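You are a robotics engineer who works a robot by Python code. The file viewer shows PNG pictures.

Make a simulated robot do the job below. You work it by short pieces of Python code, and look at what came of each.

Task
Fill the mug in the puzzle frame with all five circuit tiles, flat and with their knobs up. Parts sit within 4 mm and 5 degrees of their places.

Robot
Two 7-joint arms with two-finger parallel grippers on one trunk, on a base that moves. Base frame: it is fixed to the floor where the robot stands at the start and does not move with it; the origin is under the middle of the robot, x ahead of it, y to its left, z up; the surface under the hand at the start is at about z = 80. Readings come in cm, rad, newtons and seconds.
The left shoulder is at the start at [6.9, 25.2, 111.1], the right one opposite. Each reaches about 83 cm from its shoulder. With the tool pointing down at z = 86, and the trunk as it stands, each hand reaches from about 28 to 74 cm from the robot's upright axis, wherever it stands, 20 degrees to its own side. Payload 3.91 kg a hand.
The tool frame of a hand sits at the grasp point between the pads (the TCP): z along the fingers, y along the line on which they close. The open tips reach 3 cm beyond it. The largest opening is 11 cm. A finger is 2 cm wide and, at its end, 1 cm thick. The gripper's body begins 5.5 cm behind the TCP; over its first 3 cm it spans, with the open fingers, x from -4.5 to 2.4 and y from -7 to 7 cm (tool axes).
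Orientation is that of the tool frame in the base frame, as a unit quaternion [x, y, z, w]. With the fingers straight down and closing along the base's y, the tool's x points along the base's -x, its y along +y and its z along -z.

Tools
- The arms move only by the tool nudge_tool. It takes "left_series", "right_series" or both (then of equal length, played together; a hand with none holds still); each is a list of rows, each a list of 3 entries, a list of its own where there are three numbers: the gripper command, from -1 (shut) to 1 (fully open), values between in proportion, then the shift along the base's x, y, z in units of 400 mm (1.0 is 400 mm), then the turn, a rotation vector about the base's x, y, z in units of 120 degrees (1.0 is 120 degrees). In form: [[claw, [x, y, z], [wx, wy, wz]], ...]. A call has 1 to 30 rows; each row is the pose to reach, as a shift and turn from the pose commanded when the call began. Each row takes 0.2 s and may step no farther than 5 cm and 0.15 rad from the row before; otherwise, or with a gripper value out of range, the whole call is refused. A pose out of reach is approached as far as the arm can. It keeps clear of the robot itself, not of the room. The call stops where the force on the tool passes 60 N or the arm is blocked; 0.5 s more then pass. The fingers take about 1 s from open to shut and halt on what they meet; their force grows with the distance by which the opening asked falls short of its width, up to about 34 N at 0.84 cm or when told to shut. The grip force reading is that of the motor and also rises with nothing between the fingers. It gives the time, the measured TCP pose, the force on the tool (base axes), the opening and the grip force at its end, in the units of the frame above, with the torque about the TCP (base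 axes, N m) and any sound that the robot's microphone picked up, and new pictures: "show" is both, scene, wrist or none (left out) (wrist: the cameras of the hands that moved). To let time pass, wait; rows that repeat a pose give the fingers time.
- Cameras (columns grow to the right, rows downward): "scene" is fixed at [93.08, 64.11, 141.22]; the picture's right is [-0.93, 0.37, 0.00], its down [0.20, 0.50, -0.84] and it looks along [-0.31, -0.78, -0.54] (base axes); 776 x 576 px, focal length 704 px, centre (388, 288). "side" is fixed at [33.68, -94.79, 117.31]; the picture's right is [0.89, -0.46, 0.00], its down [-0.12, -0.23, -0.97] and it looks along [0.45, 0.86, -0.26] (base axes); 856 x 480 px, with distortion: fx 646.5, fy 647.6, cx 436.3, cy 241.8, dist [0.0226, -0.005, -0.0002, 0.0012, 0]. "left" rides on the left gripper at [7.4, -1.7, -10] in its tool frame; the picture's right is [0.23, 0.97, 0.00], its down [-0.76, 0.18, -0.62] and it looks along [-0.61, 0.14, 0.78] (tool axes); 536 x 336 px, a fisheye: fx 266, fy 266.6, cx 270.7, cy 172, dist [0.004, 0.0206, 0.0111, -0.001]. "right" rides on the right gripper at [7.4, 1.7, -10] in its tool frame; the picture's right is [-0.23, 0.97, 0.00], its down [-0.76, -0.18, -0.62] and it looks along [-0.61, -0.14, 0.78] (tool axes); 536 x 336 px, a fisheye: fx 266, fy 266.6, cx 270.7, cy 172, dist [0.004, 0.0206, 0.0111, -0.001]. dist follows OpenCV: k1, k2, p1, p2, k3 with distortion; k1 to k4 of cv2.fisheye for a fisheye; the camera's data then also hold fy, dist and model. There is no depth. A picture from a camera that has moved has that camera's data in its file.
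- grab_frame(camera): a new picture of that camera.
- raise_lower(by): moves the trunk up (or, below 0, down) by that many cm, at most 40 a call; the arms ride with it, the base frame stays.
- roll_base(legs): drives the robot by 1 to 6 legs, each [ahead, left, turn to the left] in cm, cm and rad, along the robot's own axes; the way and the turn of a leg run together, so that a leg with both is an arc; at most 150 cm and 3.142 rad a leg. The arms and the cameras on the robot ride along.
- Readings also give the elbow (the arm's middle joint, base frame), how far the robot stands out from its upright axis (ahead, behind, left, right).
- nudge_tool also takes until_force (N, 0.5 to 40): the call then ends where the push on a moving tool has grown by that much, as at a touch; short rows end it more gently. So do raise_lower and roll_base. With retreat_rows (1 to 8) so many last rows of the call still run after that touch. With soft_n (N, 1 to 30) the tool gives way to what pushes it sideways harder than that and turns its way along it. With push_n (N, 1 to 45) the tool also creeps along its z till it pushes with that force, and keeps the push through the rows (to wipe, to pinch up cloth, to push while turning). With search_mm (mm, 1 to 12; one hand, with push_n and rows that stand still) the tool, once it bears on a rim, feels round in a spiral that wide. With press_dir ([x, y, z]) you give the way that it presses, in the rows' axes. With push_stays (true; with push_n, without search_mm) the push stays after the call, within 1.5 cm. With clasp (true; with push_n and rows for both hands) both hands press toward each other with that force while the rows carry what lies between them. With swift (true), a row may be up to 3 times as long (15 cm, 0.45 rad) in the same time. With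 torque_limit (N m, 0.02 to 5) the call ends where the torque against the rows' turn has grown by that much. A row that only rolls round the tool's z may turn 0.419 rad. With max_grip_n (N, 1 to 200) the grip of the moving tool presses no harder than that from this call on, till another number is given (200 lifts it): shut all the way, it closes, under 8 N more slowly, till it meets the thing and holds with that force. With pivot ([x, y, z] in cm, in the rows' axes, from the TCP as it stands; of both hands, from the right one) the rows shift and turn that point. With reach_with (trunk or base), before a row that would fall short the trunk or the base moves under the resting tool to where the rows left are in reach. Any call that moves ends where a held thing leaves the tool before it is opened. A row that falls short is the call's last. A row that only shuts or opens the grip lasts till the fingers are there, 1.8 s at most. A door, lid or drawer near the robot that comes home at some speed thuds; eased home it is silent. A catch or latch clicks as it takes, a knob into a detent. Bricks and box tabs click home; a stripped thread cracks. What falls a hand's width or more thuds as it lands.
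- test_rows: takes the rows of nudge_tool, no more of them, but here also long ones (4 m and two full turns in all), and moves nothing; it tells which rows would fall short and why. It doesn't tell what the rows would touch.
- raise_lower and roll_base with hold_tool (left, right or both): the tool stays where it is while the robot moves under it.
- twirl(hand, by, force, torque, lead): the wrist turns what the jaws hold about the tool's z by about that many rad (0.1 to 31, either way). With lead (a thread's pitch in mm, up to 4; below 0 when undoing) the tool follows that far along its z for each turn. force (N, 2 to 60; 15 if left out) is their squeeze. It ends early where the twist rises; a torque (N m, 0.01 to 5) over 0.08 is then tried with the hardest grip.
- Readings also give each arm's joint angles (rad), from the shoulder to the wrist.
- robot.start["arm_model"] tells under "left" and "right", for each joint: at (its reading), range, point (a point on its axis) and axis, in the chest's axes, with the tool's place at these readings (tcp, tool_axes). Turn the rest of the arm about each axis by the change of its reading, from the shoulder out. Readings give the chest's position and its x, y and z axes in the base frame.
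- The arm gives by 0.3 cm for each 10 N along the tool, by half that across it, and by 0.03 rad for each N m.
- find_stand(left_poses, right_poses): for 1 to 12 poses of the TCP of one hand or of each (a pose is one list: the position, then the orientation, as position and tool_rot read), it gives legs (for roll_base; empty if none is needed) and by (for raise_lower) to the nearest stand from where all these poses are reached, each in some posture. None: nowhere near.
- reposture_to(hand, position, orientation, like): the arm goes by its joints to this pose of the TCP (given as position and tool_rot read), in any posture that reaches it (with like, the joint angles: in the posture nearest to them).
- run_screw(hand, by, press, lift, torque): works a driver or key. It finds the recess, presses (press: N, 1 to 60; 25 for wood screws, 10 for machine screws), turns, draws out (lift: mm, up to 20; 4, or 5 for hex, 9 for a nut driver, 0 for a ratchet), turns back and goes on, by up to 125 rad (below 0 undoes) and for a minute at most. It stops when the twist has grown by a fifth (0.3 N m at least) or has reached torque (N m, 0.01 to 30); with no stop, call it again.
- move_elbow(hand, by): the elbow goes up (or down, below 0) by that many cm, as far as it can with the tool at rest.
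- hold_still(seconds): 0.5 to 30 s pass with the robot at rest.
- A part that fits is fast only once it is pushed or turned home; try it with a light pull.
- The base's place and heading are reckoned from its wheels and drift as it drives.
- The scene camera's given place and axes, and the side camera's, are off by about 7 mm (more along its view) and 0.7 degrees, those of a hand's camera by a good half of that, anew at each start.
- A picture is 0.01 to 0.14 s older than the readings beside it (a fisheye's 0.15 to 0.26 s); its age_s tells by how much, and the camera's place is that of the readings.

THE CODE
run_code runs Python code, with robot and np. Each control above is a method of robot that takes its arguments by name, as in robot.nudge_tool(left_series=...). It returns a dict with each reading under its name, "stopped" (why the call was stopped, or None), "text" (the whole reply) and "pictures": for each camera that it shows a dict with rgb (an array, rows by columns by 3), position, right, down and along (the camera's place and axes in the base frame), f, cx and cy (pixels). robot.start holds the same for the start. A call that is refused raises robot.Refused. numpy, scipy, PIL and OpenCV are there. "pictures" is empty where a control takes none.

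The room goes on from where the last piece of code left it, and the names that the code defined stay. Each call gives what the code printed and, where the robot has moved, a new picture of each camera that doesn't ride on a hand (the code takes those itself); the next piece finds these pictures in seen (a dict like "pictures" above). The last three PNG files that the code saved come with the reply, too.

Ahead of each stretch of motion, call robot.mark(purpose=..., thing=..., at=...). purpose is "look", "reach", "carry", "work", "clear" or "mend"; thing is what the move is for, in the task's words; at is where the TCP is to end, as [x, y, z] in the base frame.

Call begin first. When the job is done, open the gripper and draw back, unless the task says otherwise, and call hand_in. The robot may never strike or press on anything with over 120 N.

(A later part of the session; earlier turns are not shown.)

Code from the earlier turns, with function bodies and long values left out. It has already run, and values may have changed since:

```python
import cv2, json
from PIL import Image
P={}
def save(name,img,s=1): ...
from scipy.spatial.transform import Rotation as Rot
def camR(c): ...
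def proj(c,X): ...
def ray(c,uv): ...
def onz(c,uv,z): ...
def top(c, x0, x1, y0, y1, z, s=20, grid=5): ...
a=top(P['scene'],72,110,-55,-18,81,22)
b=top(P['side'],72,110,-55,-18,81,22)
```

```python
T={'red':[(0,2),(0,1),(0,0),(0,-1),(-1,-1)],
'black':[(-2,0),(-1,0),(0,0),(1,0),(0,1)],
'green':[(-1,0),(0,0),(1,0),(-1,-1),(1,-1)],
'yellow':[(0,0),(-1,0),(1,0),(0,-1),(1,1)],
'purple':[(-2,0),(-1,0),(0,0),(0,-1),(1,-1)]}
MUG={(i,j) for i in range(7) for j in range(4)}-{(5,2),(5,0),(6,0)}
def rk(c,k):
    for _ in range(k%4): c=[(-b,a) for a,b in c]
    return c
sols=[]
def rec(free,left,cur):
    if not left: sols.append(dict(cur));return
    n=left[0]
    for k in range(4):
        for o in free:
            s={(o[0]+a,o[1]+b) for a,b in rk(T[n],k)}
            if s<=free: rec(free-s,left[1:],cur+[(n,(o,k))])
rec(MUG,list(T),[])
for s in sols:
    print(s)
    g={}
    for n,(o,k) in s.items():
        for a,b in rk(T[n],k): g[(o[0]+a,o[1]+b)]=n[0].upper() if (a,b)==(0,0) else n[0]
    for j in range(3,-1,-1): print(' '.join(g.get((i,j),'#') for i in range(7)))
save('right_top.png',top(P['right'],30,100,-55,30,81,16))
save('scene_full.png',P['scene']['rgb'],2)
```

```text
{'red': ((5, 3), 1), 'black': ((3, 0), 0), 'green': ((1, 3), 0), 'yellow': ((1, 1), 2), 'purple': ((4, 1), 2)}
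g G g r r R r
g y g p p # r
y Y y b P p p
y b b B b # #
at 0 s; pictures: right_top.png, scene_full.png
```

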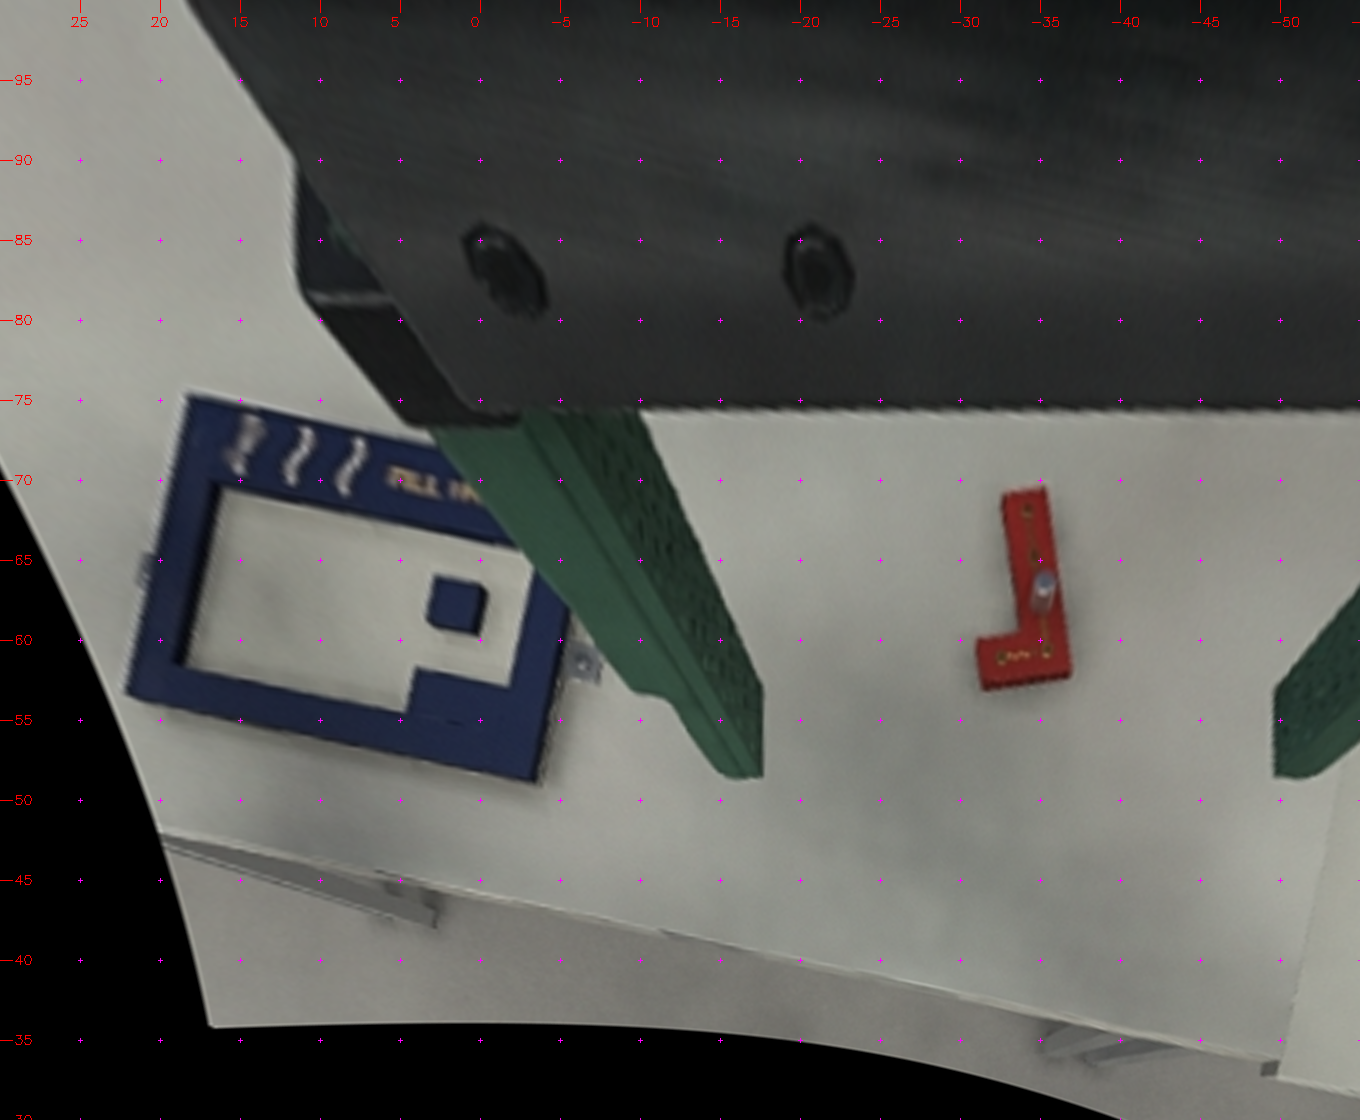

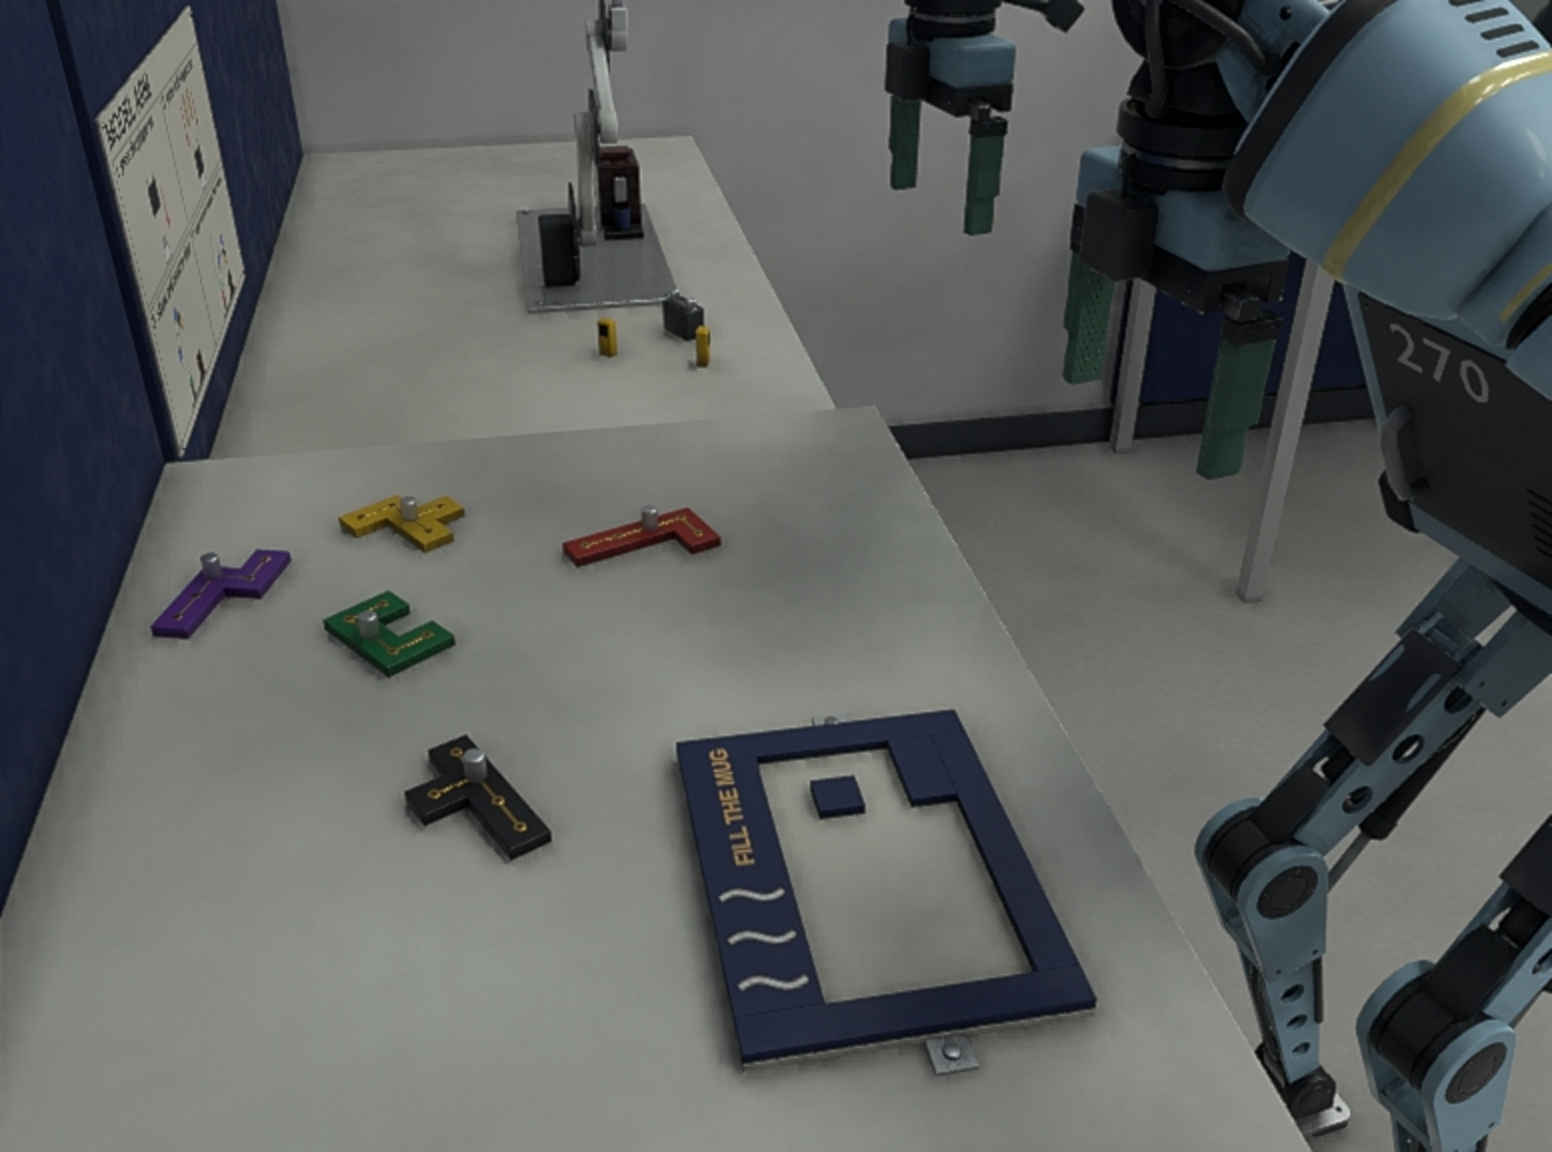

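```python
from scipy.optimize import least_squares
from scipy.ndimage import map_coordinates, gaussian_filter
SOL=sols[0]
def outline(cells):
    E={}
    cs=set(cells)
    for a,b in cs:
        if (a,b-1) not in cs: E[(a-.5,b-.5)]=(a+.5,b-.5)
        if (a+1,b) not in cs: E[(a+.5,b-.5)]=(a+.5,b+.5)
        if (a,b+1) not in cs: E[(a+.5,b+.5)]=(a-.5,b+.5)
        if (a-1,b) not in cs: E[(a-.5,b+.5)]=(a-.5,b-.5)
    s=min(E);pts=[s];p=E[s]
    while p!=s: pts.append(p);p=E[p]
    pts=np.array(pts);out=[];nn=[]
    for i in range(len(pts)):
        d0=pts[i]-pts[i-1];d1=pts[(i+1)%len(pts)]-pts[i]
        if abs(d0[0]*d1[1]-d0[1]*d1[0])>.5:
            out.append(pts[i]);nn.append([d0[1]+d1[1],-d0[0]-d1[0]])
    return np.array(out),np.array(nn)   # ccw, outward corner offsets
OL={n:outline(c) for n,c in T.items()}
OLM=outline([(i-3,j-1.5) for i,j in MUG|{(5,2)}]); OLI=outline([(2,.5)])
def Rz(t): c,s=np.cos(t),np.sin(t);return np.array([[c,-s,0],[s,c,0],[0,0,1.]])
D=np.pi/180
par={'zt':[80.0],'h':[.8],'pitch':[3.0],'gap':[.05],'kr':[.65],'kh':[1.8],
 'fz0':[.5],'fh':[.7],'fgap':[.05],'igap':[.05],'fout':[13,13,8.5,11],
 'frame':[62.7,7.8,-101*D],'red':[62.5,-35,-82*D],'black':[83.3,-9.3,-76*D],'green':[87,-28,-67*D],'yellow':[81.2,-44.3,-70*D],'purple':[97,-40.8,-120*D],
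 'c_scene':[0]*6,'c_side':[0]*6,'c_left':[0]*6,'c_right':[0]*6,'b_scene':[0],'b_side':[0],'b_left':[0],'b_right':[0]}
par={k:np.array(v,float) for k,v in par.items()}
def cam(v,p):
    c=dict(v['pic']);R=camR(c);pos=np.array(c['position'],float)
    q=p['c_'+v['cam']]
    pos=pos+q[:3]@R; R=Rot.from_rotvec(q[3:]).as_matrix()@R
    if 'n_'+v['id'] in p:
        q=p['n_'+v['id']];Q=Rot.from_rotvec(q[3:]).as_matrix();t=v['tcp']
        pos=t+Q@(pos-t)+q[:3];R=R@Q.T
    if v.get('pre') and 'drift' in p:
        q=p['drift'];Q=Rot.from_rotvec(q[3:]).as_matrix();pos=Q@pos+q[:3];R=R@Q.T
    c['position']=pos;c['right'],c['down'],c['along']=R
    return c
# first a point fit for a good start
def tpt(p,n,ab,z):
    q=p[n];return Rz(q[2])@np.array([ab[0]*p['pitch'][0],ab[1]*p['pitch'][0],0])+[q[0],q[1],p['zt'][0]+z]
def fromtop(camn,u,v,x1,y1,s,z=81): return proj(P[camn],[x1-(v+.5)/s,y1-(u+.5)/s,z])
obs=[]
def add(cn,x1,y1,s,L):
    for n,ab,u,v in L: obs.append((cn,n,ab,fromtop(cn,u,v,x1,y1,s)))
add('scene',100,30,16,[('black',(-2,0),514,263),('black',(1,0),652,227),('black',(0,1),594,192),('red',(0,2),1008,467),('red',(-1,-1),982,613),('red',(0,-1),1028,607),('frame',(-3.5,2),200,456),('frame',(3.5,2),526,518),('frame',(-3.5,-2),165,641),('frame',(3.5,-1),499,657)])
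add('scene',110,-18,22,[('purple',(-2,0),362,170),('purple',(1,-1),497,321),('green',(-1,0),129,487),('green',(1,-1),274,493),('green',(1,0),249,434),('yellow',(-1,0),487,607),('yellow',(1,1),585,500),('yellow',(0,-1),569,645)])
add('side',110,-18,22,[('purple',(-2,0),1197-814,212),('purple',(1,-1),1333-814,368),('green',(-1,0),957-814,527),('green',(1,-1),1106-814,537),('green',(1,0),1080-814,477),('yellow',(-1,0),1320-814,656),('yellow',(1,1),1421-814,548),('yellow',(0,-1),1405-814,695)])
add('side',100,30,16,[('black',(-2,0),520,290),('red',(0,2),1019,502),('red',(-1,-1),993,651),('red',(0,-1),1040,647),('frame',(3.5,2),510,545),('frame',(3.5,-1),481,681)])
add('left',100,30,16,[('black',(-2,0),537,288),('red',(0,2),1031,503),('red',(-1,-1),1003,649),('red',(0,-1),1049,644),('frame',(-3.5,2),210,477),('frame',(3.5,2),539,544),('frame',(-3.5,-2),175,660),('frame',(3.5,-1),511,680),('yellow',(-1,0),1146,320),('yellow',(0,-1),1207,347)])
add('right',100,30,16,[('red',(0,2),1028,511),('red',(-1,-1),1001,658),('red',(0,-1),1047,651),('frame',(3.5,-1),510,686),('frame',(-3.5,-2),174,663)])
V=[{'id':c+'0','cam':c,'pic':P[c],'pre':c in('left','right')} for c in P]
Vd={v['cam']:v for v in V}
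SIG={'c_scene':[.5,.5,.9,.012,.012,.012],'c_side':[.5,.5,.9,.012,.012,.012],'c_left':[.3,.3,.4,.007,.007,.007],'c_right':[.3,.3,.4,.007,.007,.007]}
def pack(p,keys): return np.concatenate([p[k] for k in keys])
def unpack(x,p,keys):
    q=dict(p);i=0
    for k in keys: n=len(p[k]);q[k]=x[i:i+n];i+=n
    return q
keys=['zt','pitch','frame']+list(T)+list(SIG)
def res(x):
    p=unpack(x,par,keys);C={k:cam(v,p) for k,v in Vd.items()};r=[]
    for cn,n,ab,uv in obs: r+=list((proj(C[cn],tpt(p,n,ab,1.2 if n=='frame' else .8))-uv)/.7)
    for k in SIG: r+=list(p[k]/SIG[k])
    return np.array(r)
s=least_squares(res,pack(par,keys));par=unpack(s.x,par,keys)
np.set_printoptions(precision=3,suppress=True,linewidth=160)
print(np.sqrt(np.mean(s.fun**2)))
for k in keys: print(k,par[k])
```

```text
0.4410045668725291
zt [79.735]
pitch [2.972]
frame [62.354  7.991 -1.773]
red [ 62.814 -35.126  -1.441]
black [83.524 -9.074 -1.329]
green [ 87.3   -28.051  -1.165]
yellow [ 81.367 -44.454  -1.222]
purple [ 97.509 -41.234  -2.104]
c_scene [ 0.067 -0.455  0.387 -0.001 -0.013 -0.005]
c_side [ 0.236  0.391 -0.21   0.002 -0.003 -0.002]
c_left [ 0.167 -0.053  0.134  0.001 -0.003 -0.001]
c_right [ 0.045  0.102 -0.1    0.002 -0.001  0.002]
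at 0 s; pictures: none, as the robot has not moved
```

```python
from matplotlib.path import Path as MPath
```

```text
Traceback (most recent call last):
  File "code6", line 2, in <module>
    from matplotlib.path import Path as MPath
ModuleNotFoundError: No module named 'matplotlib'
at 0 s; pictures: none, as the robot has not moved
```

```python
def inpoly(poly,pts):
    x=pts[:,0][:,None];y=pts[:,1][:,None];a=poly;b=np.roll(poly,-1,0)
    cond=(a[:,1]>y)!=(b[:,1]>y)
    xi=a[:,0]+(y-a[:,1])*(b[:,0]-a[:,0])/np.where(b[:,1]==a[:,1],1e-12,b[:,1]-a[:,1])
    return (cond&(x<xi)).sum(1)%2==1
# rings: polygon (material on the left), z0,z1 in the object's own axes
def rings(p,n):
    a=p['pitch'][0]
    if n=='frame':
        z0=p['fz0'][0];z1=z0+p['fh'][0];l,r,b,t=p['fout']
        return [(np.array([[-l,-b],[r,-b],[r,t],[-l,t]]),z0,z1),((OLM[0]*a+OLM[1]*p['fgap'][0])[::-1],z0,z1),(OLI[0]*a-OLI[1]*p['igap'][0],z0,z1)]
    return [(OL[n][0]*a-OL[n][1]*p['gap'][0],0,p['h'][0])]
def pose(p,n,v):
    k=v.get('objs',{}).get(n,n)
    q=p[k]
    if k.startswith('H_'):  # held: pose in tool frame (flipped so z is up)
        Rt=v['R'];t=v['tcp']
        if 'n_'+v['id'] in p:
            w=p['n_'+v['id']];Rt=Rot.from_rotvec(w[3:]).as_matrix()@Rt;t=t+w[:3]
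        F=Rt@np.diag([-1.,1,-1])
        return F@Rot.from_rotvec([q[3],q[4],0]).as_matrix()@Rz(q[5]),t+F@q[:3]
    z=p['zt'][0]+(p['fz0'][0] if k.startswith('S_') else 0)
    return Rz(q[2]),np.array([q[0],q[1],z])
def occluded(p,v,c,X,names):
    oc=np.zeros(len(X),bool)
    for n in names:
        R,t=pose(p,n,v);Xl=(X-t)@R;Cl=(c['position']-t)@R;d=Cl-Xl;rg=rings(p,n)
        z0,z1=rg[0][1:]
        for z in np.linspace(z0+.02,z1-.02,7):
            s=(z-Xl[:,2])/d[:,2];q=(Xl+d*s[:,None])[:,:2]
            ins=sum(inpoly(r[0],q).astype(int) for r in rg)%2==1
            oc|=ins&(s>0)
        if n!='frame':
            for z in np.linspace(z1,z1+p['kh'][0],12):
                s=(z-Xl[:,2])/d[:,2];q=(Xl+d*s[:,None])[:,:2]
                oc|=(np.hypot(*q.T)<p['kr'][0]+.1)&(s>0)
    return oc
def lin(rgb): return (rgb.astype(float)/255)**GAM
GAM=1.0
def measure(p,v,rng=3,step=.3,minc=.12):
    c=cam(v,p);names=list(v.get('objs',{n:n for n in ['frame']+list(T)}));out=[]
    if 'g' not in v:
        v['g']=lin(v['pic']['rgb']).min(2)
    g=v['g'];H,W=g.shape
    for n in names:
        R,t=pose(p,n,v);Cl=(c['position']-t)@R
        for ri,(poly,z0,z1) in enumerate(rings(p,n)):
            for ei in range(len(poly)):
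                a=poly[ei];b=poly[(ei+1)%len(poly)];L=np.linalg.norm(b-a);e=(b-a)/L;nr=np.array([e[1],-e[0]])
                facing=(Cl[:2]-a)@nr>0
                if n=='frame' and ri==0 and facing: continue
                z=z0 if facing else z1
                ends=proj(c,np.c_[[a,b],[z,z]]@R.T+t);Lp=np.linalg.norm(ends[1]-ends[0])
                if Lp<6: continue
                m=max(.08*0+2.5/Lp,.25/L);ss=np.linspace(m,1-m,max(2,min(int(Lp/2.5),int(L/.25))))
                Xl=np.c_[a+np.outer(ss,b-a),np.full(len(ss),z)];X=Xl@R.T+t
                uv=proj(c,X);tg=proj(c,X+R@np.r_[e*.01,0])-uv;tg/=np.linalg.norm(tg,axis=1,keepdims=True)
                N=np.c_[tg[:,1],-tg[:,0]];o=proj(c,X+R@np.r_[nr*.01,0])-uv;sg=np.sign((o*N).sum(1));N*=sg[:,None]
                ppc=np.abs((o*N).sum(1))/.01
                ok=(uv[:,0]>8)&(uv[:,0]<W-8)&(uv[:,1]>8)&(uv[:,1]<H-8)
                for px in (.7,3.):
                    Xo=X+np.outer(px/ppc,R@np.r_[nr,0])
                    ok&=~occluded(p,v,c,Xo,names)
                    # the ray's way on down to the floor must be free too
                    dd=Xo-c['position'];Xf=Xo+dd*((p['zt'][0]+(p['fz0'][0] if (n=='frame' and ri>0) else 0)+.01-Xo[:,2])/dd[:,2])[:,None]
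                    ok&=~occluded(p,v,c,Xf,names)
                if 'mask' in v:
                    ui=np.clip(np.round(uv).astype(int),0,[W-1,H-1]);ok&=~v['mask'][ui[:,1],ui[:,0]]
                ts=np.arange(-rng-2,rng+2.01,.25)
                for i in np.where(ok)[0]:
                    pr=0
                    for w in (-1,0,1):
                        q=uv[i]+np.outer(ts,N[i])+w*tg[i];pr=pr+map_coordinates(g,[q[:,1],q[:,0]],order=1)/3
                    gr=np.gradient(gaussian_filter(pr,2));j=8+np.argmax(gr[8:-8])
                    if j<=8 or j>=len(ts)-9: continue
                    lo,hi=pr[j-8],pr[j+8]
                    if hi-lo<minc: continue
                    dj=.5*(gr[j-1]-gr[j+1])/(gr[j-1]-2*gr[j]+gr[j+1])
                    out.append((n,ri,ei,ss[i],facing,uv[i]+N[i]*(ts[j]+dj*.25),N[i]))
    M={}
    for o in out: M.setdefault((o[0],o[1]),[]).append(o[2:])
    v['M']={k:[np.array(x) for x in zip(*L)] for k,L in M.items()}
    return len(out)
def vres(p,v,split=False):
    c=cam(v,p);r={}
    for (n,ri),(ei,s,fc,uv,N) in v['M'].items():
        poly,z0,z1=rings(p,n)[ri];R,t=pose(p,n,v)
        a=poly[ei];b=poly[(ei+1)%len(poly)]
        X=np.c_[a+(b-a)*s[:,None],np.where(fc,z0,z1)]@R.T+t
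        r[(n,ri)]=((proj(c,X)-uv)*N).sum(1)+p['b_'+v['cam']][0]
    if split: return r
    return np.concatenate(list(r.values())) if r else np.zeros(0)
PRI={k:(np.zeros(6),np.array(s)) for k,s in SIG.items()}
for c_ in P: PRI['b_'+c_]=(np.zeros(1),np.array([.15]))
PRI.update({'zt':(np.array([80.]),np.array([1.])),'h':(np.array([.8]),np.array([.2])),'gap':(np.array([.05]),np.array([.1])),'fgap':(np.array([.05]),np.array([.1])),'igap':(np.array([.05]),np.array([.1])),'fz0':(np.array([.5]),np.array([.2])),'fh':(np.array([.7]),np.array([.2]))})
EXTRA=[]
def fit(p,views,keys,sig=.8,verbose=True):
    def res(x):
        q=unpack(x,p,keys);r=[]
        for v in views:
            e=vres(q,v);e=np.sign(e)*np.sqrt(.35**2*np.log1p((e/.35)**2));r.append(e/sig)
        for k in keys:
            if k in PRI: r.append((q[k]-PRI[k][0])/PRI[k][1])
        for f in EXTRA: r.append(np.atleast_1d(f(q)))
        return np.concatenate(r)
    s=least_squares(res,pack(p,keys),x_scale='jac',max_nfev=25);q=unpack(s.x,p,keys)
    sd=unpack(np.sqrt(np.diag(np.linalg.pinv(s.jac.T@s.jac))),p,keys)
    if verbose:
        print('mad',{v['id']:(len(vres(q,v)),round(float(np.median(np.abs(vres(q,v)))*1.48),2)) for v in views})
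        for k in keys:
            if not k.startswith('n_'): print(k,q[k],'+-',sd[k])
    return q
def overlay(p,v,box=None,s=3,pts=True):
    c=cam(v,p);im=v['pic']['rgb'];H,W=im.shape[:2]
    x0,y0,x1,y1=box or (0,0,W,H)
    im=cv2.resize(im[y0:y1,x0:x1],None,fx=s,fy=s,interpolation=cv2.INTER_CUBIC)
    f=lambda uv:np.round(((uv-[x0,y0]+.5)*s-.5)*16).astype(np.int32)
    for n in v.get('objs',{n:n for n in ['frame']+list(T)}):
        R,t=pose(p,n,v)
        for poly,z0,z1 in rings(p,n):
            q=np.concatenate([np.linspace(poly[i],poly[(i+1)%len(poly)],12) for i in range(len(poly))])
            cv2.polylines(im,[f(proj(c,np.c_[q,np.full(len(q),z1)]@R.T+t))],True,(0,255,255),1,cv2.LINE_AA,4)
        if n!='frame':
            a=np.linspace(0,6.283,30)
            for z in (p['h'][0],p['h'][0]+p['kh'][0]):
                cv2.polylines(im,[f(proj(c,np.c_[np.cos(a)*p['kr'][0],np.sin(a)*p['kr'][0],np.full(30,z)]@R.T+t))],True,(255,0,255),1,cv2.LINE_AA,4)
    if pts:
        for k,(ei,s_,fc,uv,N) in v.get('M',{}).items():
            for u in f(uv): cv2.circle(im,tuple(int(x) for x in u),16,(255,128,0),-1,cv2.LINE_AA,4)
    return im
def gmask(cn,pic,opening):
    # gripper body and fingers, projected from the tool frame
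    H,W=pic['rgb'].shape[:2];m=np.zeros((H,W),np.uint8)
    sg=1 if cn=='right' else -1
    c=dict(pic);c['position']=np.array([7.4,1.7*sg,-10]);c['right']=np.array([-.227*sg,.974,0]);c['down']=np.array([-.761,-.177*sg,-.624]);c['along']=np.array([-.608,-.141*sg,.781])
    def box(xs,ys,zs):
        pts=np.array([[x,y,z] for x in np.linspace(*xs,5) for y in np.linspace(*ys,3) for z in np.linspace(*zs,5)])
        cv2.fillConvexPoly(m,cv2.convexHull(proj(c,pts).astype(np.int32)),1)
    for y in np.arange(-7,7,.5): box((-4.5,2.5),(y,y+.5),(-8.5,-5.4))
    for s_ in (1,-1):
        box((-1.05,1.05),(s_*opening/2,s_*(opening/2+1.1)),(0,3.05));box((-1.3,1.3),(s_*opening/2,s_*(opening/2+1.5)),(-5.5,.5))
    return cv2.dilate(m,np.ones((9,9),np.uint8))>0
for cn in ('left','right'): Vd[cn]['mask']=gmask(cn,P[cn],11)
gk=['zt','h','pitch','gap','fz0','fh','fgap','igap','fout','frame']+list(T)+list(SIG)+['b_'+c for c in P]
for it,rg in enumerate((5,3,2)):
    for v in V: measure(par,v,rg)
    par=fit(par,V,gk,verbose=it==2)
save('o1.png',overlay(par,V[0],(50,200,570,560),3))
save('o2.png',overlay(par,V[1],(240,250,720,440),3))
im=overlay(par,V[2],None,3);mm=cv2.resize(V[2]['mask'].astype(np.uint8),None,fx=3,fy=3)>0;im[mm]=im[mm]*.7+np.array([70,0,0]);save('o3.png',im)
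```

```text
mad {'scene0': (632, 0.08), 'side0': (500, 0.09), 'left0': (368, 0.1), 'right0': (180, 0.08)}
zt [79.88] +- [0.284]
h [0.898] +- [0.033]
pitch [2.986] +- [0.017]
gap [0.083] +- [0.018]
fz0 [0.582] +- [0.036]
fh [0.72] +- [0.035]
fgap [0.032] +- [0.019]
igap [0.042] +- [0.021]
fout [12.886 12.91   8.436 10.895] +- [0.081 0.075 0.051 0.068]
frame [62.274  7.883 -1.775] +- [0.238 0.239 0.003]
red [ 62.787 -35.243  -1.427] +- [0.247 0.255 0.005]
black [83.361 -9.084 -1.33 ] +- [0.299 0.245 0.006]
green [ 87.092 -28.033  -1.169] +- [0.318 0.271 0.008]
yellow [ 81.134 -44.411  -1.216] +- [0.31  0.305 0.007]
purple [ 97.261 -41.162  -2.099] +- [0.368 0.324 0.006]
c_scene [-0.104 -0.226  0.89  -0.006 -0.015 -0.004] +- [0.346 0.276 0.532 0.001 0.003 0.002]
c_side [ 0.293  0.317  0.129  0.001 -0.001 -0.   ] +- [0.352 0.255 0.494 0.001 0.003 0.001]
c_left [ 0.218 -0.056  0.124 -0.003  0.001  0.004] +- [0.23  0.217 0.235 0.003 0.002 0.002]
c_right [-0.023  0.11  -0.299  0.004  0.001  0.002] +- [0.236 0.224 0.255 0.004 0.003 0.002]
b_scene [-0.05] +- [0.081]
b_side [-0.014] +- [0.083]
b_left [-0.133] +- [0.072]
b_right [0.009] +- [0.076]
at 0 s; pictures: o1.png, o2.png, o3.png
```

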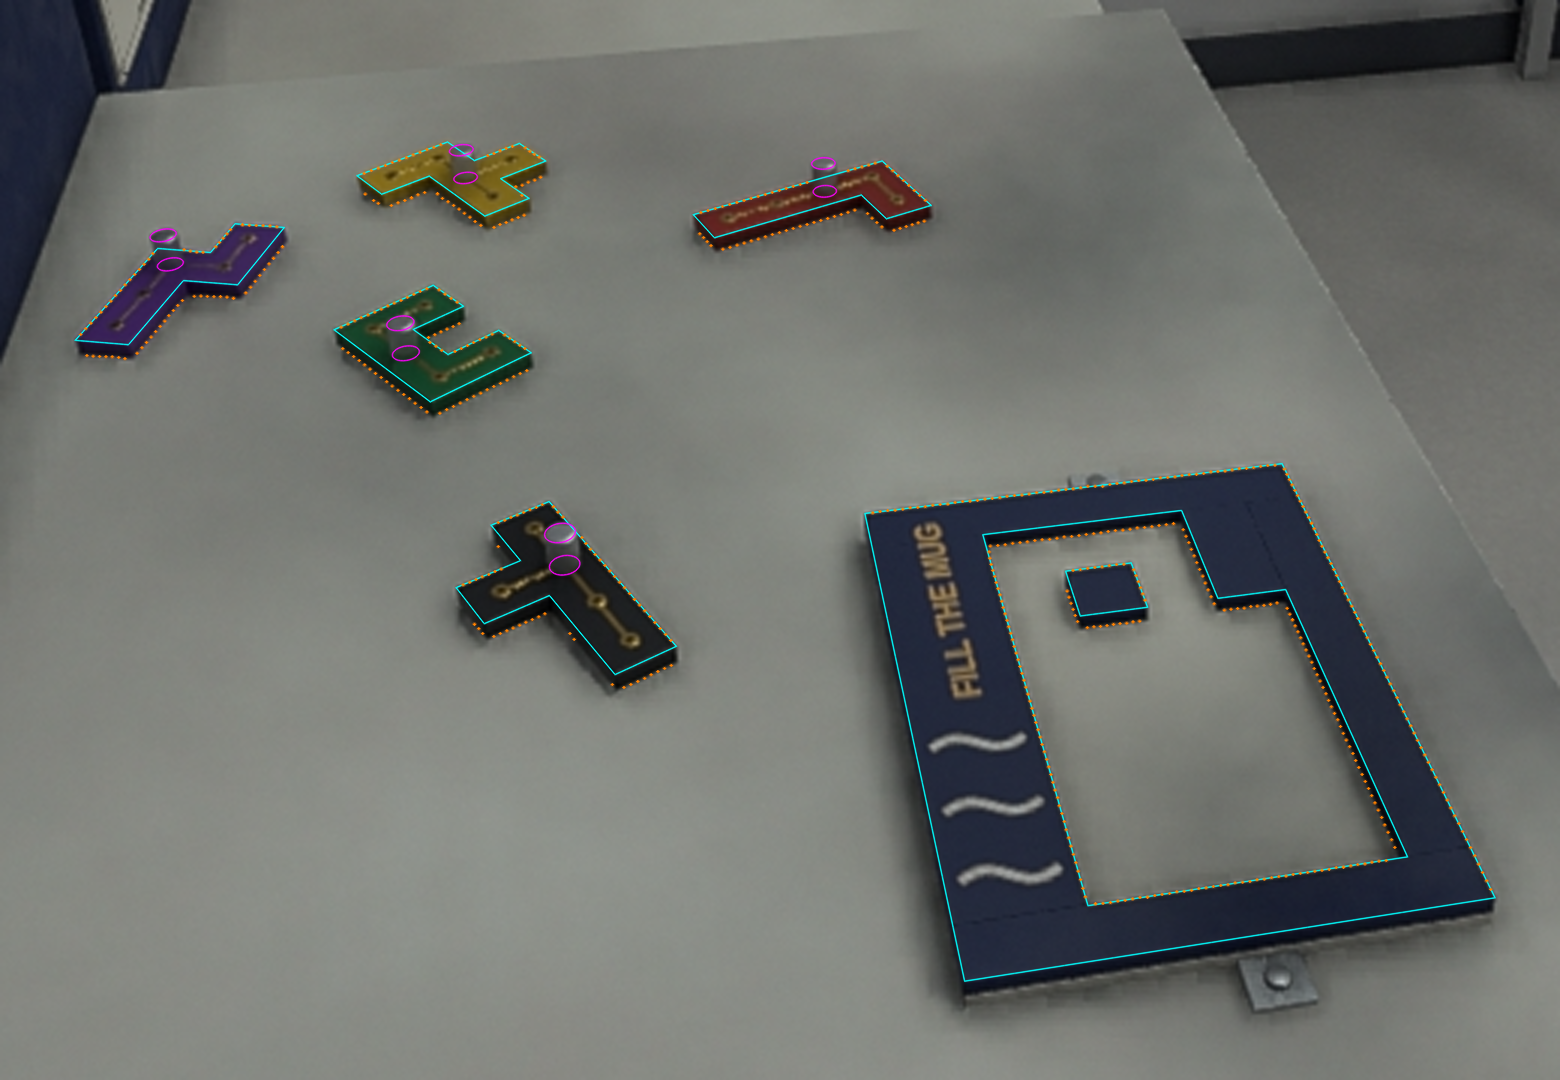

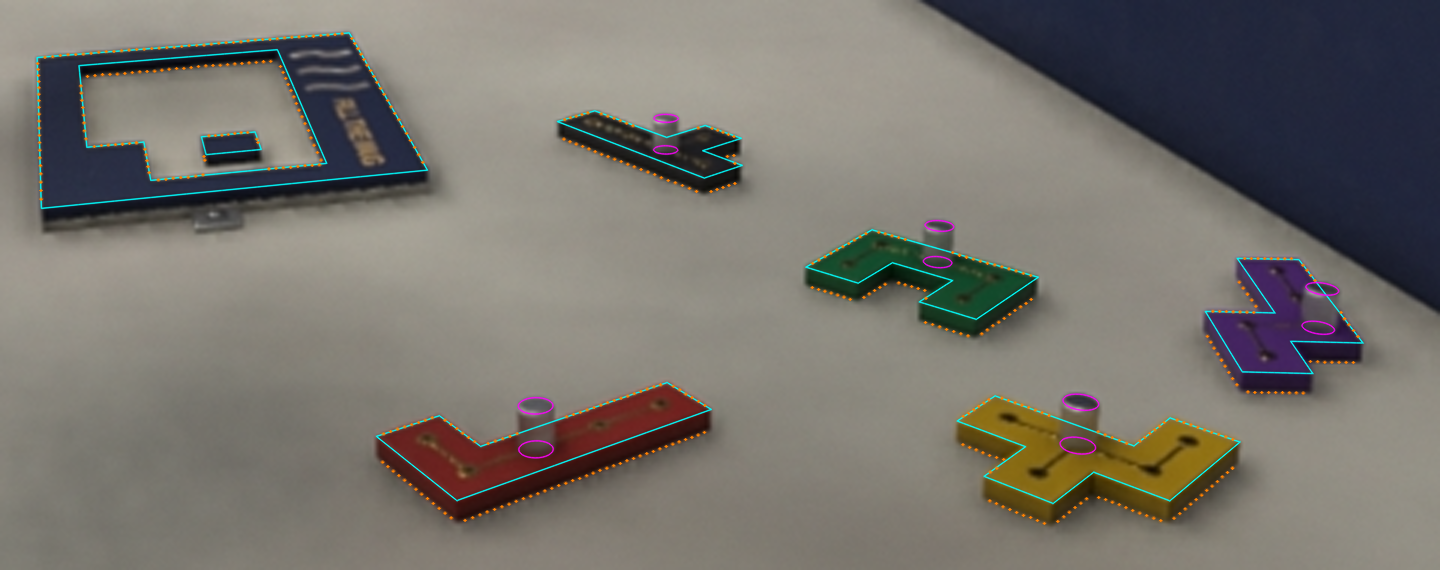

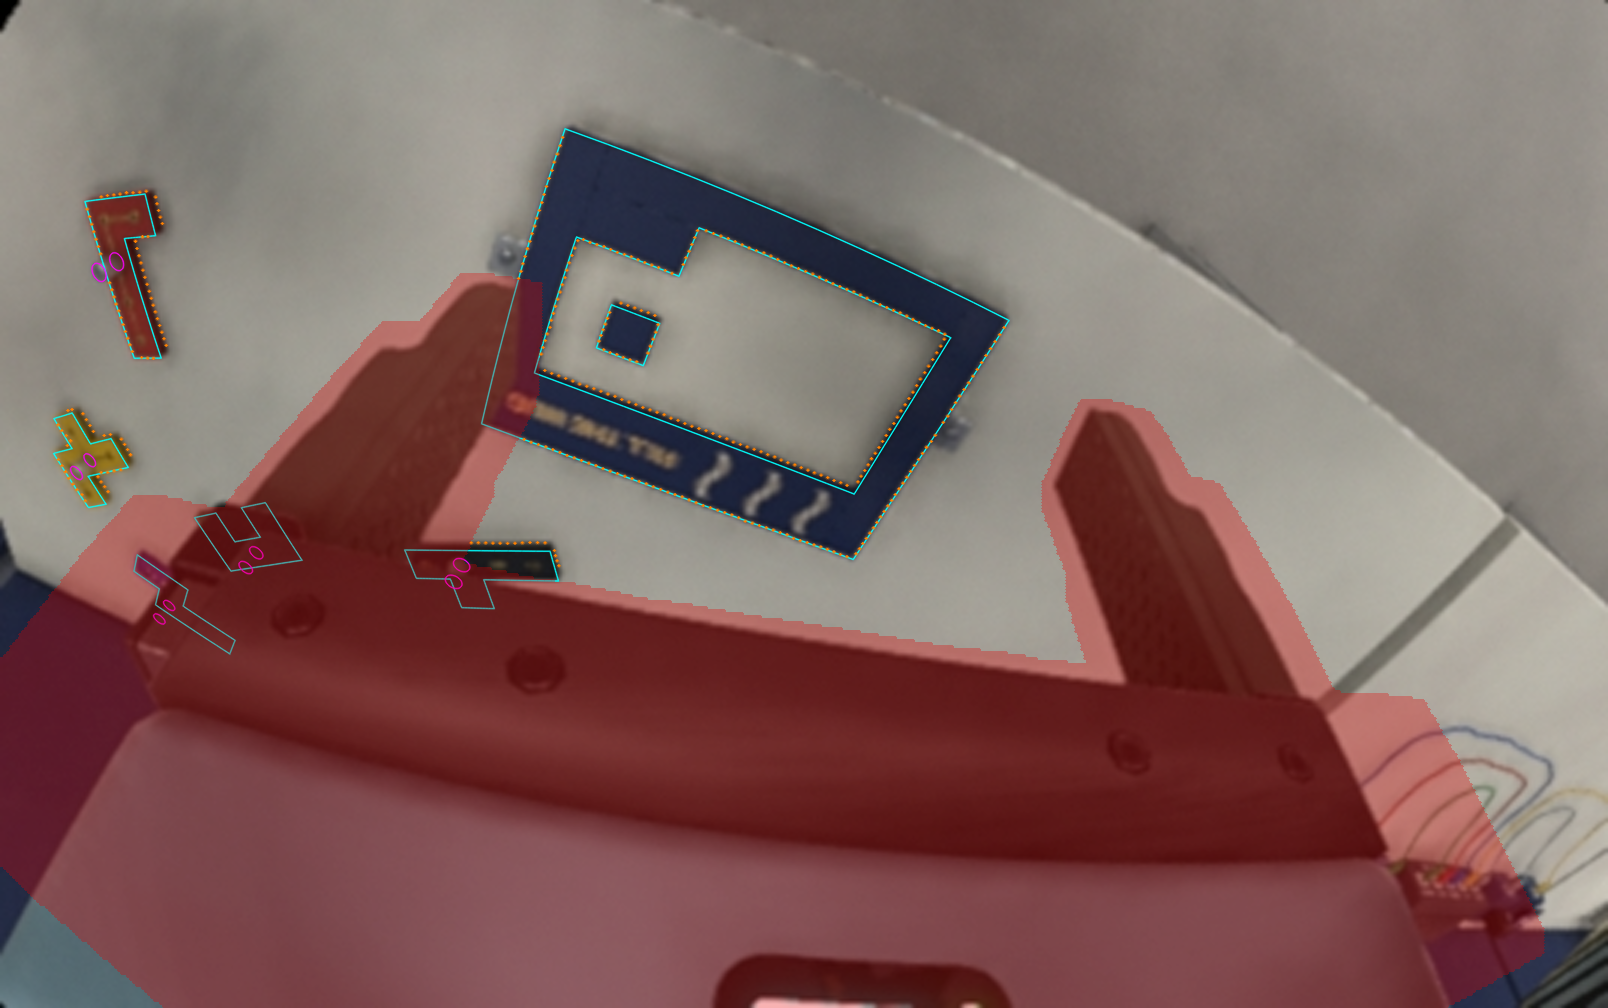

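```python
cs=cam(V[0],par);cd=cam(V[1],par)
w=onz(cs,[[82.5,231.5],[50,322],[0,458]],79.9);print('wall scene',w)
w2=onz(cd,[[340+825/4,250+0],[720,250+415/4],[855,436]],79.9);print('wall side',w2)
e=onz(cs,[[438,203.5],[655,575]],79.9);print('edge',e)
dw=w2[2]-w2[0];nw=np.array([-dw[1],dw[0]])/np.hypot(*dw[:2]);print(nw,np.degrees(np.arctan2(nw[1],nw[0])),'purple to wall',(w2[1][:2]-par['purple'][:2])@nw,(w[1][:2]-par['purple'][:2])@nw, 'edge dist',e[:,:2]@nw,'wall',w2[:,:2]@nw)
def Rtool(psi,tilt=0): return Rz(psi)@Rot.from_rotvec([0,-tilt,0]).as_matrix()@np.diag([-1.,1,-1])
def quat(R): return list(Rot.from_matrix(R).as_quat())
def target(p,n):
    (i,j),k=SOL[n];f=p['frame'];xy=(Rz(f[2])@np.array([(i-3)*p['pitch'][0],(j-1.5)*p['pitch'][0],0]))[:2]+f[:2]
    return np.r_[xy,f[2]+k*np.pi/2]
wrap=lambda a:(a+np.pi)%(2*np.pi)-np.pi
for n in T: print(n,par[n],target(par,n),np.degrees(wrap(target(par,n)[2]-par[n][2])))
def PS(xy,z,psi,tilt=0): return [float(xy[0]),float(xy[1]),z]+[float(a) for a in quat(Rtool(psi*D,tilt*D))]
for tilt in (0,15,25):
  for hand in ('left','right'):
    poses=[PS(par['purple'],84.2,-10,tilt),PS(par['purple'],90,-10,tilt),PS(target(par,'purple'),85,-171,tilt),PS(target(par,'green'),85,-20),PS(par['red'],84,-40),PS(par['yellow'],84,-70)]
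    r=robot.find_stand(**{hand+'_poses':poses});print(tilt,hand,r['text'])
```

```text
wall scene [[ 99.895 -64.635  79.9  ]
 [105.825 -35.786  79.9  ]
 [111.594  -8.377  79.9  ]]
wall side [[115.459  11.015  79.9  ]
 [104.888 -41.251  79.9  ]
 [100.491 -61.444  79.9  ]]
edge [[ 33.939 -50.465  79.9  ]
 [ 51.467  33.487  79.9  ]]
[ 0.979 -0.202] -11.671657011534252 purple to wall 7.486602590476983 7.298908564565478 edge dist [43.446 43.628] wall [110.843 111.064 110.843]
red [ 62.787 -35.243  -1.427] [65.446  1.127 -0.205] 70.04356948971699
black [83.361 -9.084 -1.33 ] [57.889  8.793 -1.775] -25.50600208377429
green [ 87.092 -28.033  -1.169] [67.872 12.82  -1.775] -34.724035501384606
yellow [ 81.134 -44.411  -1.216] [62.025 14.034  1.366] 147.97683875420378
purple [ 97.261 -41.162  -2.099] [60.205  5.263  1.366] -161.47344545309957
0 left legs: [[22.5, -22.5, 0.0], [0.0, 0.0, -1.047]]
by: 0.0
0 right legs: [[37.5, 0.0, 0.0], [0.0, 0.0, 0.262]]
by: 10.0
15 left legs: [[22.5, -22.5, 0.0], [0.0, 0.0, -1.047]]
by: 0.0
15 right legs: [[37.5, 7.5, 0.0]]
by: 0.0
25 left legs: [[22.5, -22.5, 0.0], [0.0, 0.0, -1.047]]
by: 0.0
25 right legs: [[37.5, 7.5, 0.0]]
by: 0.0
at 0 s; pictures: scene, side
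```

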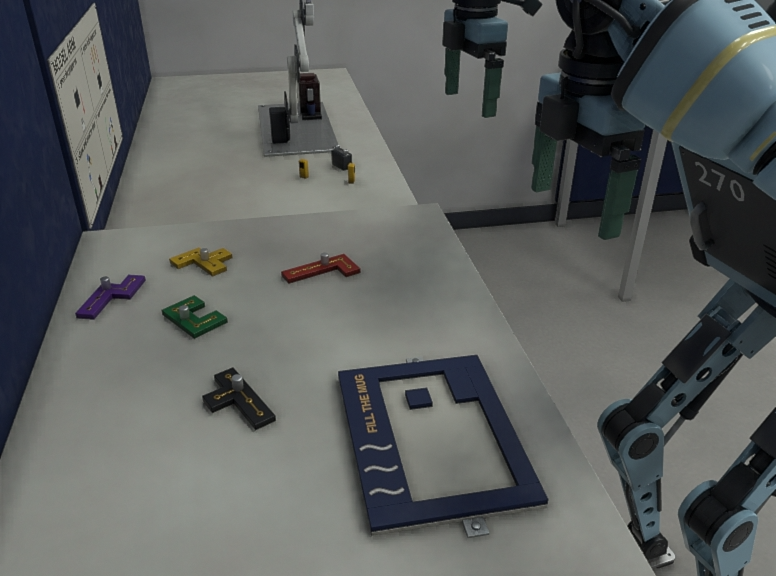

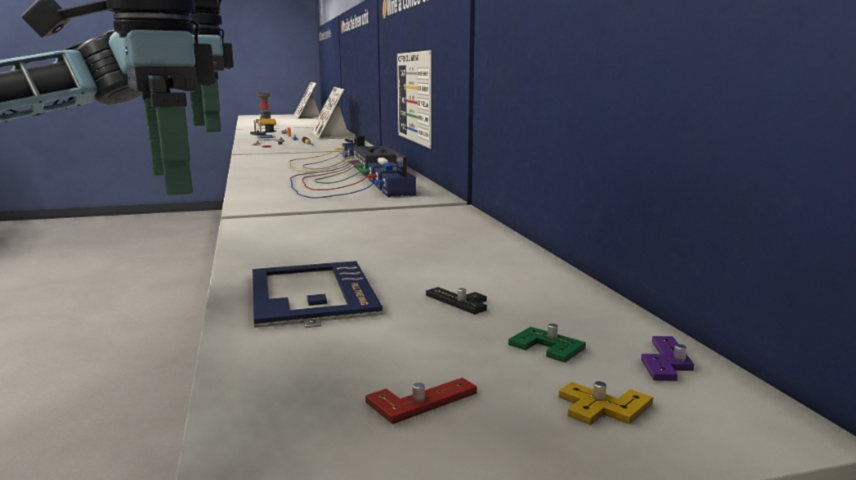

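```python
im=P['scene']['rgb'][140:576,560:776];save('body.png',im,3)
def ony(c,uv,y):
    d=ray(c,uv);t=(y-c['position'][1])/d[:,1];return c['position']+d*t[:,None]
for nm,uv in dict(chestlow=(692,255),handle=(692,225),hipR=(700,320),kneeR=(600,420),kneeL=(680,505),ankleR=(640,550),chest_up=(672,143)).items():
    print(nm,[ony(cs,[uv],y)[0].round(1) for y in (-15,-8,0,8,15)])
AM=robot.start['arm_model']
chestP=np.array(robot.start['chest position']);chestA=np.array(robot.start['chest axes'])
def fk(hand,q):
    m=AM[hand];R=np.eye(3);t=np.zeros(3);pts=[];axs=[]
    for a,p0,q0,qi in zip(np.array(m['axis']),np.array(m['point']),m['at'],q):
        pts.append(R@p0+t);axs.append(R@a)
        Q=Rot.from_rotvec(a/np.linalg.norm(a)*(qi-q0)).as_matrix()
        t=t+R@(p0-Q@p0);R=R@Q
    return R@np.array(m['tcp'])+t,R@np.array(m['tool_axes']).T,np.array(pts),np.array(axs)
for h in ('left','right'):
    t,R,pts,ax=fk(h,AM[h]['at']);print(h,chestP+t@chestA,'\n',chestA.T@R,'\n',chestP+pts@chestA)
```

```text
chestlow [array([  1.8, -15. ,  79.8]), array([ 9.9, -8. , 85.3]), array([19.3,  0. , 91.5]), array([28.6,  8. , 97.8]), array([ 36.7,  15. , 103.3])]
handle [array([  3.7, -15. ,  86.1]), array([11.7, -8. , 91. ]), array([20.8,  0. , 96.6]), array([ 29.9,   8. , 102.2]), array([ 37.9,  15. , 107.1])]
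hipR [array([ -4.9, -15. ,  64.1]), array([ 3.8, -8. , 71. ]), array([13.8,  0. , 78.8]), array([23.8,  8. , 86.7]), array([32.6, 15. , 93.6])]
kneeR [array([ 14.5, -15. ,  45.4]), array([21.5, -8. , 54. ]), array([29.5,  0. , 63.7]), array([37.5,  8. , 73.5]), array([44.5, 15. , 82. ])]
kneeL [array([-16.5, -15. ,   7. ]), array([-6.8, -8. , 19. ]), array([ 4.4,  0. , 32.6]), array([15.6,  8. , 46.3]), array([25.4, 15. , 58.3])]
ankleR [array([ -7.6, -15. ,  -5.2]), array([ 1.4, -8. ,  7.9]), array([11.7,  0. , 22.8]), array([21.9,  8. , 37.7]), array([30.9, 15. , 50.8])]
chest_up [array([ 12.4, -15. , 101.9]), array([ 19.6,  -8. , 105.4]), array([ 27.8,  -0. , 109.4]), array([ 36.1,   8. , 113.4]), array([ 43.3,  15. , 116.9])]
left [ 48.939   9.4   111.46 ] 
 [[-1.    -0.002 -0.   ]
 [-0.002  1.    -0.   ]
 [-0.    -0.    -1.   ]] 
 [[  6.85   18.21  111.121]
 [  6.85   25.21  111.121]
 [ 16.016  28.92  112.483]
 [ 38.256  35.02  116.939]
 [ 43.562  27.53  121.569]
 [ 48.939   9.41  130.456]
 [ 48.937   9.41  124.96 ]]
right [ 39.502 -30.59  109.94 ] 
 [[-1.     0.     0.001]
 [ 0.     1.     0.   ]
 [-0.001  0.    -1.   ]] 
 [[  6.85  -18.19  111.121]
 [  6.85  -25.19  111.121]
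 [  8.725 -33.05  116.987]
 [ 15.866 -50.33  131.208]
 [ 24.677 -45.06  131.702]
 [ 39.489 -30.59  128.932]
 [ 39.486 -30.59  123.436]]
at 0 s; pictures: body.png
```

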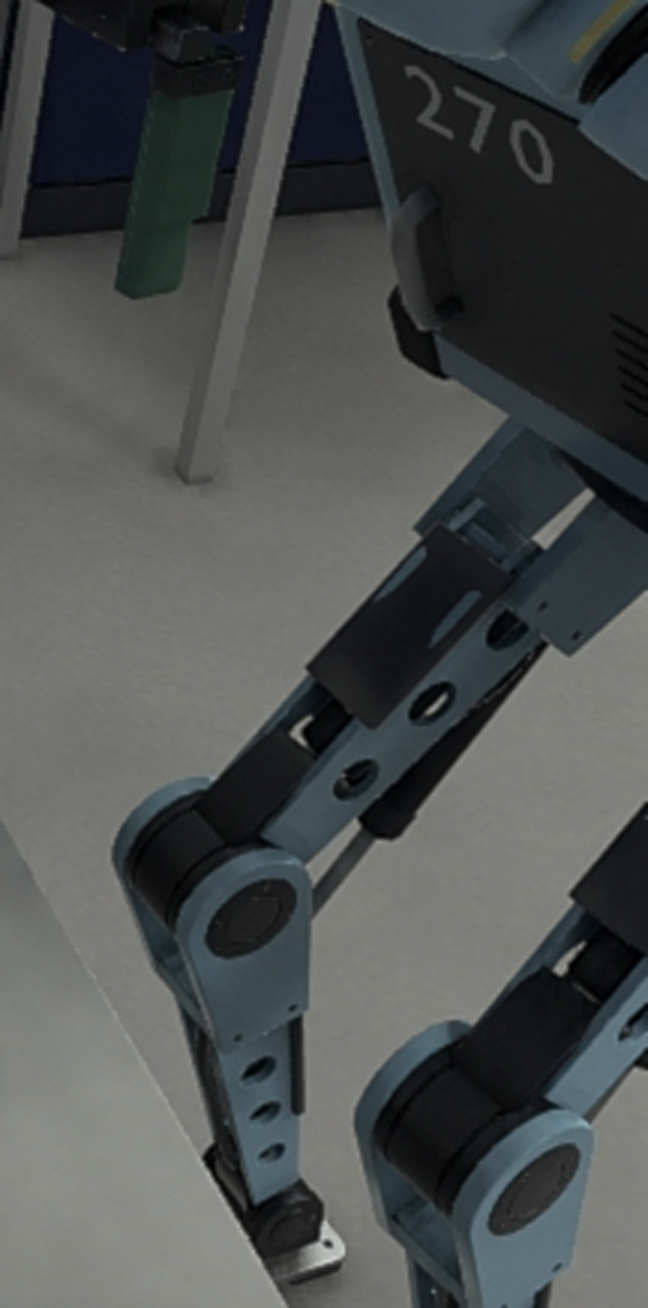

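```python
def ik(hand,pos,R,base=(27,0,0),q0=None,cp=None,ca=None):
    m=AM[hand];lo,hi=np.array(m['range']).T
    B=Rz(base[2]);cP=B@chestP+[base[0],base[1],0] if cp is None else cp;cA=chestA@B.T if ca is None else ca
    pt=cA@(np.array(pos)-cP);Rt=cA@R;mid=(lo+hi)/2
    def f(q):
        t,Rr,_,_=fk(hand,q)
        return np.r_[(t-pt)*3,Rot.from_matrix(Rr@Rt.T).as_rotvec()*100,((q-mid)/(hi-lo)*2)**3*.5]
    s=least_squares(f,np.clip(m['at'] if q0 is None else q0,lo+1e-3,hi-1e-3),bounds=(lo,hi))
    t,Rr,pts,_=fk(hand,s.x)
    return s.x,np.linalg.norm(t-pt),np.minimum(s.x-lo,hi-s.x).min(),cP+pts[3]@cA
def tcp_for(xy,ztip,psi,tilt): 
    R=Rtool(psi*D,tilt*D);return np.r_[xy[:2],ztip]-R[:,2]*3
print(Rtool(0,20*D)[:,2])
plan={'red':(-20,0,70),'black':(30,0,-25.5),'green':(30,0,-34.7),'yellow':(-45,0,148),'purple':(-12,20,198.5)}
for n,(psi,tl,dr) in plan.items():
    q=None
    for f in (0,.25,.5,.75,1):
        xy=par[n][:2]*(1-f)+f*target(par,n)[:2]
        q,e,mg,el=ik('right',tcp_for(xy,81.3+(5 if 0<f<1 else 0),psi+f*dr,tl),Rtool((psi+f*dr)*D,tl*D),q0=q)
        if f in(0,.5,1): print(n,f,q.round(2),round(e,2),round(mg,2),el.round(0))
print(ony(cs,[[644,443]],-7),ony(cs,[[738,532]],15))
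for a in (10,12,14,16):
    d=ray(cs,[[673,146],[707,255],[766,258],[776,292],[692,240]]);t=(a-(cs['position']-chestP)@chestA[0])/(d@chestA[0]);print(a,(cs['position']+d*t[:,None]).round(0).tolist())
```

```text
[ 0.342  0.    -0.94 ]
red 0 [-0.28  1.96  0.37  2.3   1.47 -1.05  1.33] 0.0 0.21 [ 45. -56. 119.]
red 0.5 [-0.69  2.41  1.05  2.31  1.61 -1.19  1.24] 0.0 0.15 [ 59. -45. 120.]
red 1 [-1.15  2.57  1.43  2.18  1.39 -1.32  0.74] 8.74 0.0 [ 63. -41. 108.]
black 0 [-1.15  2.57  1.48  1.67  1.47 -1.35  0.58] 5.36 0.0 [ 63. -41. 108.]
black 0.5 [-1.15  2.57  1.57  2.06  1.48 -1.43  1.19] 7.91 0.0 [ 63. -41. 109.]
black 1 [-1.15  2.57  1.41  2.33  1.35 -1.24  1.7 ] 14.87 0.0 [ 63. -41. 108.]
green 0 [-0.91  2.51  1.05  1.34  1.81 -1.19  0.11] 0.0 0.05 [ 62. -43. 114.]
green 0.5 [-1.13  2.57  1.57  1.84  1.5  -1.48  1.04] 3.95 0.0 [ 63. -41. 109.]
green 1 [-1.15  2.57  1.45  2.14  1.39 -1.19  1.67] 17.99 0.0 [ 63. -41. 108.]
yellow 0 [-0.68  2.2   0.72  1.46  1.88 -1.08  1.13] 0.0 0.37 [ 54. -51. 117.]
yellow 0.5 [-0.77  2.51  1.13  2.02  1.68 -1.24  0.81] 0.0 0.06 [ 61. -43. 118.]
yellow 1 [-1.15  2.57  1.43  2.25  1.37 -1.18 -0.1 ] 18.81 0.0 [ 63. -41. 108.]
purple 0 [-0.95  2.46  0.97  1.04  1.74 -0.88  0.57] 0.0 0.1 [ 61. -44. 113.]
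purple 0.5 [-0.76  2.36  1.03  1.79  1.96 -0.94 -0.71] 0.0 0.21 [ 59. -47. 117.]
purple 1 [-1.15  2.57  1.42  2.14  1.73 -1.28 -1.71] 12.76 0.0 [ 63. -41. 108.]
[[10.332 -7.    45.001]] [[ 9.121 15.    44.404]]
10 [[10.0, -17.0, 100.0], [-2.0, -15.0, 79.0], [3.0, -1.0, 87.0], [-1.0, 0.0, 81.0], [-1.0, -18.0, 81.0]]
12 [[13.0, -14.0, 102.0], [2.0, -12.0, 81.0], [6.0, 2.0, 89.0], [3.0, 3.0, 83.0], [3.0, -15.0, 83.0]]
14 [[16.0, -11.0, 103.0], [5.0, -9.0, 84.0], [9.0, 4.0, 91.0], [6.0, 5.0, 85.0], [6.0, -12.0, 85.0]]
16 [[19.0, -8.0, 105.0], [9.0, -6.0, 86.0], [13.0, 7.0, 93.0], [10.0, 7.0, 87.0], [10.0, -9.0, 88.0]]
at 0 s; pictures: none, as the robot has not moved
```

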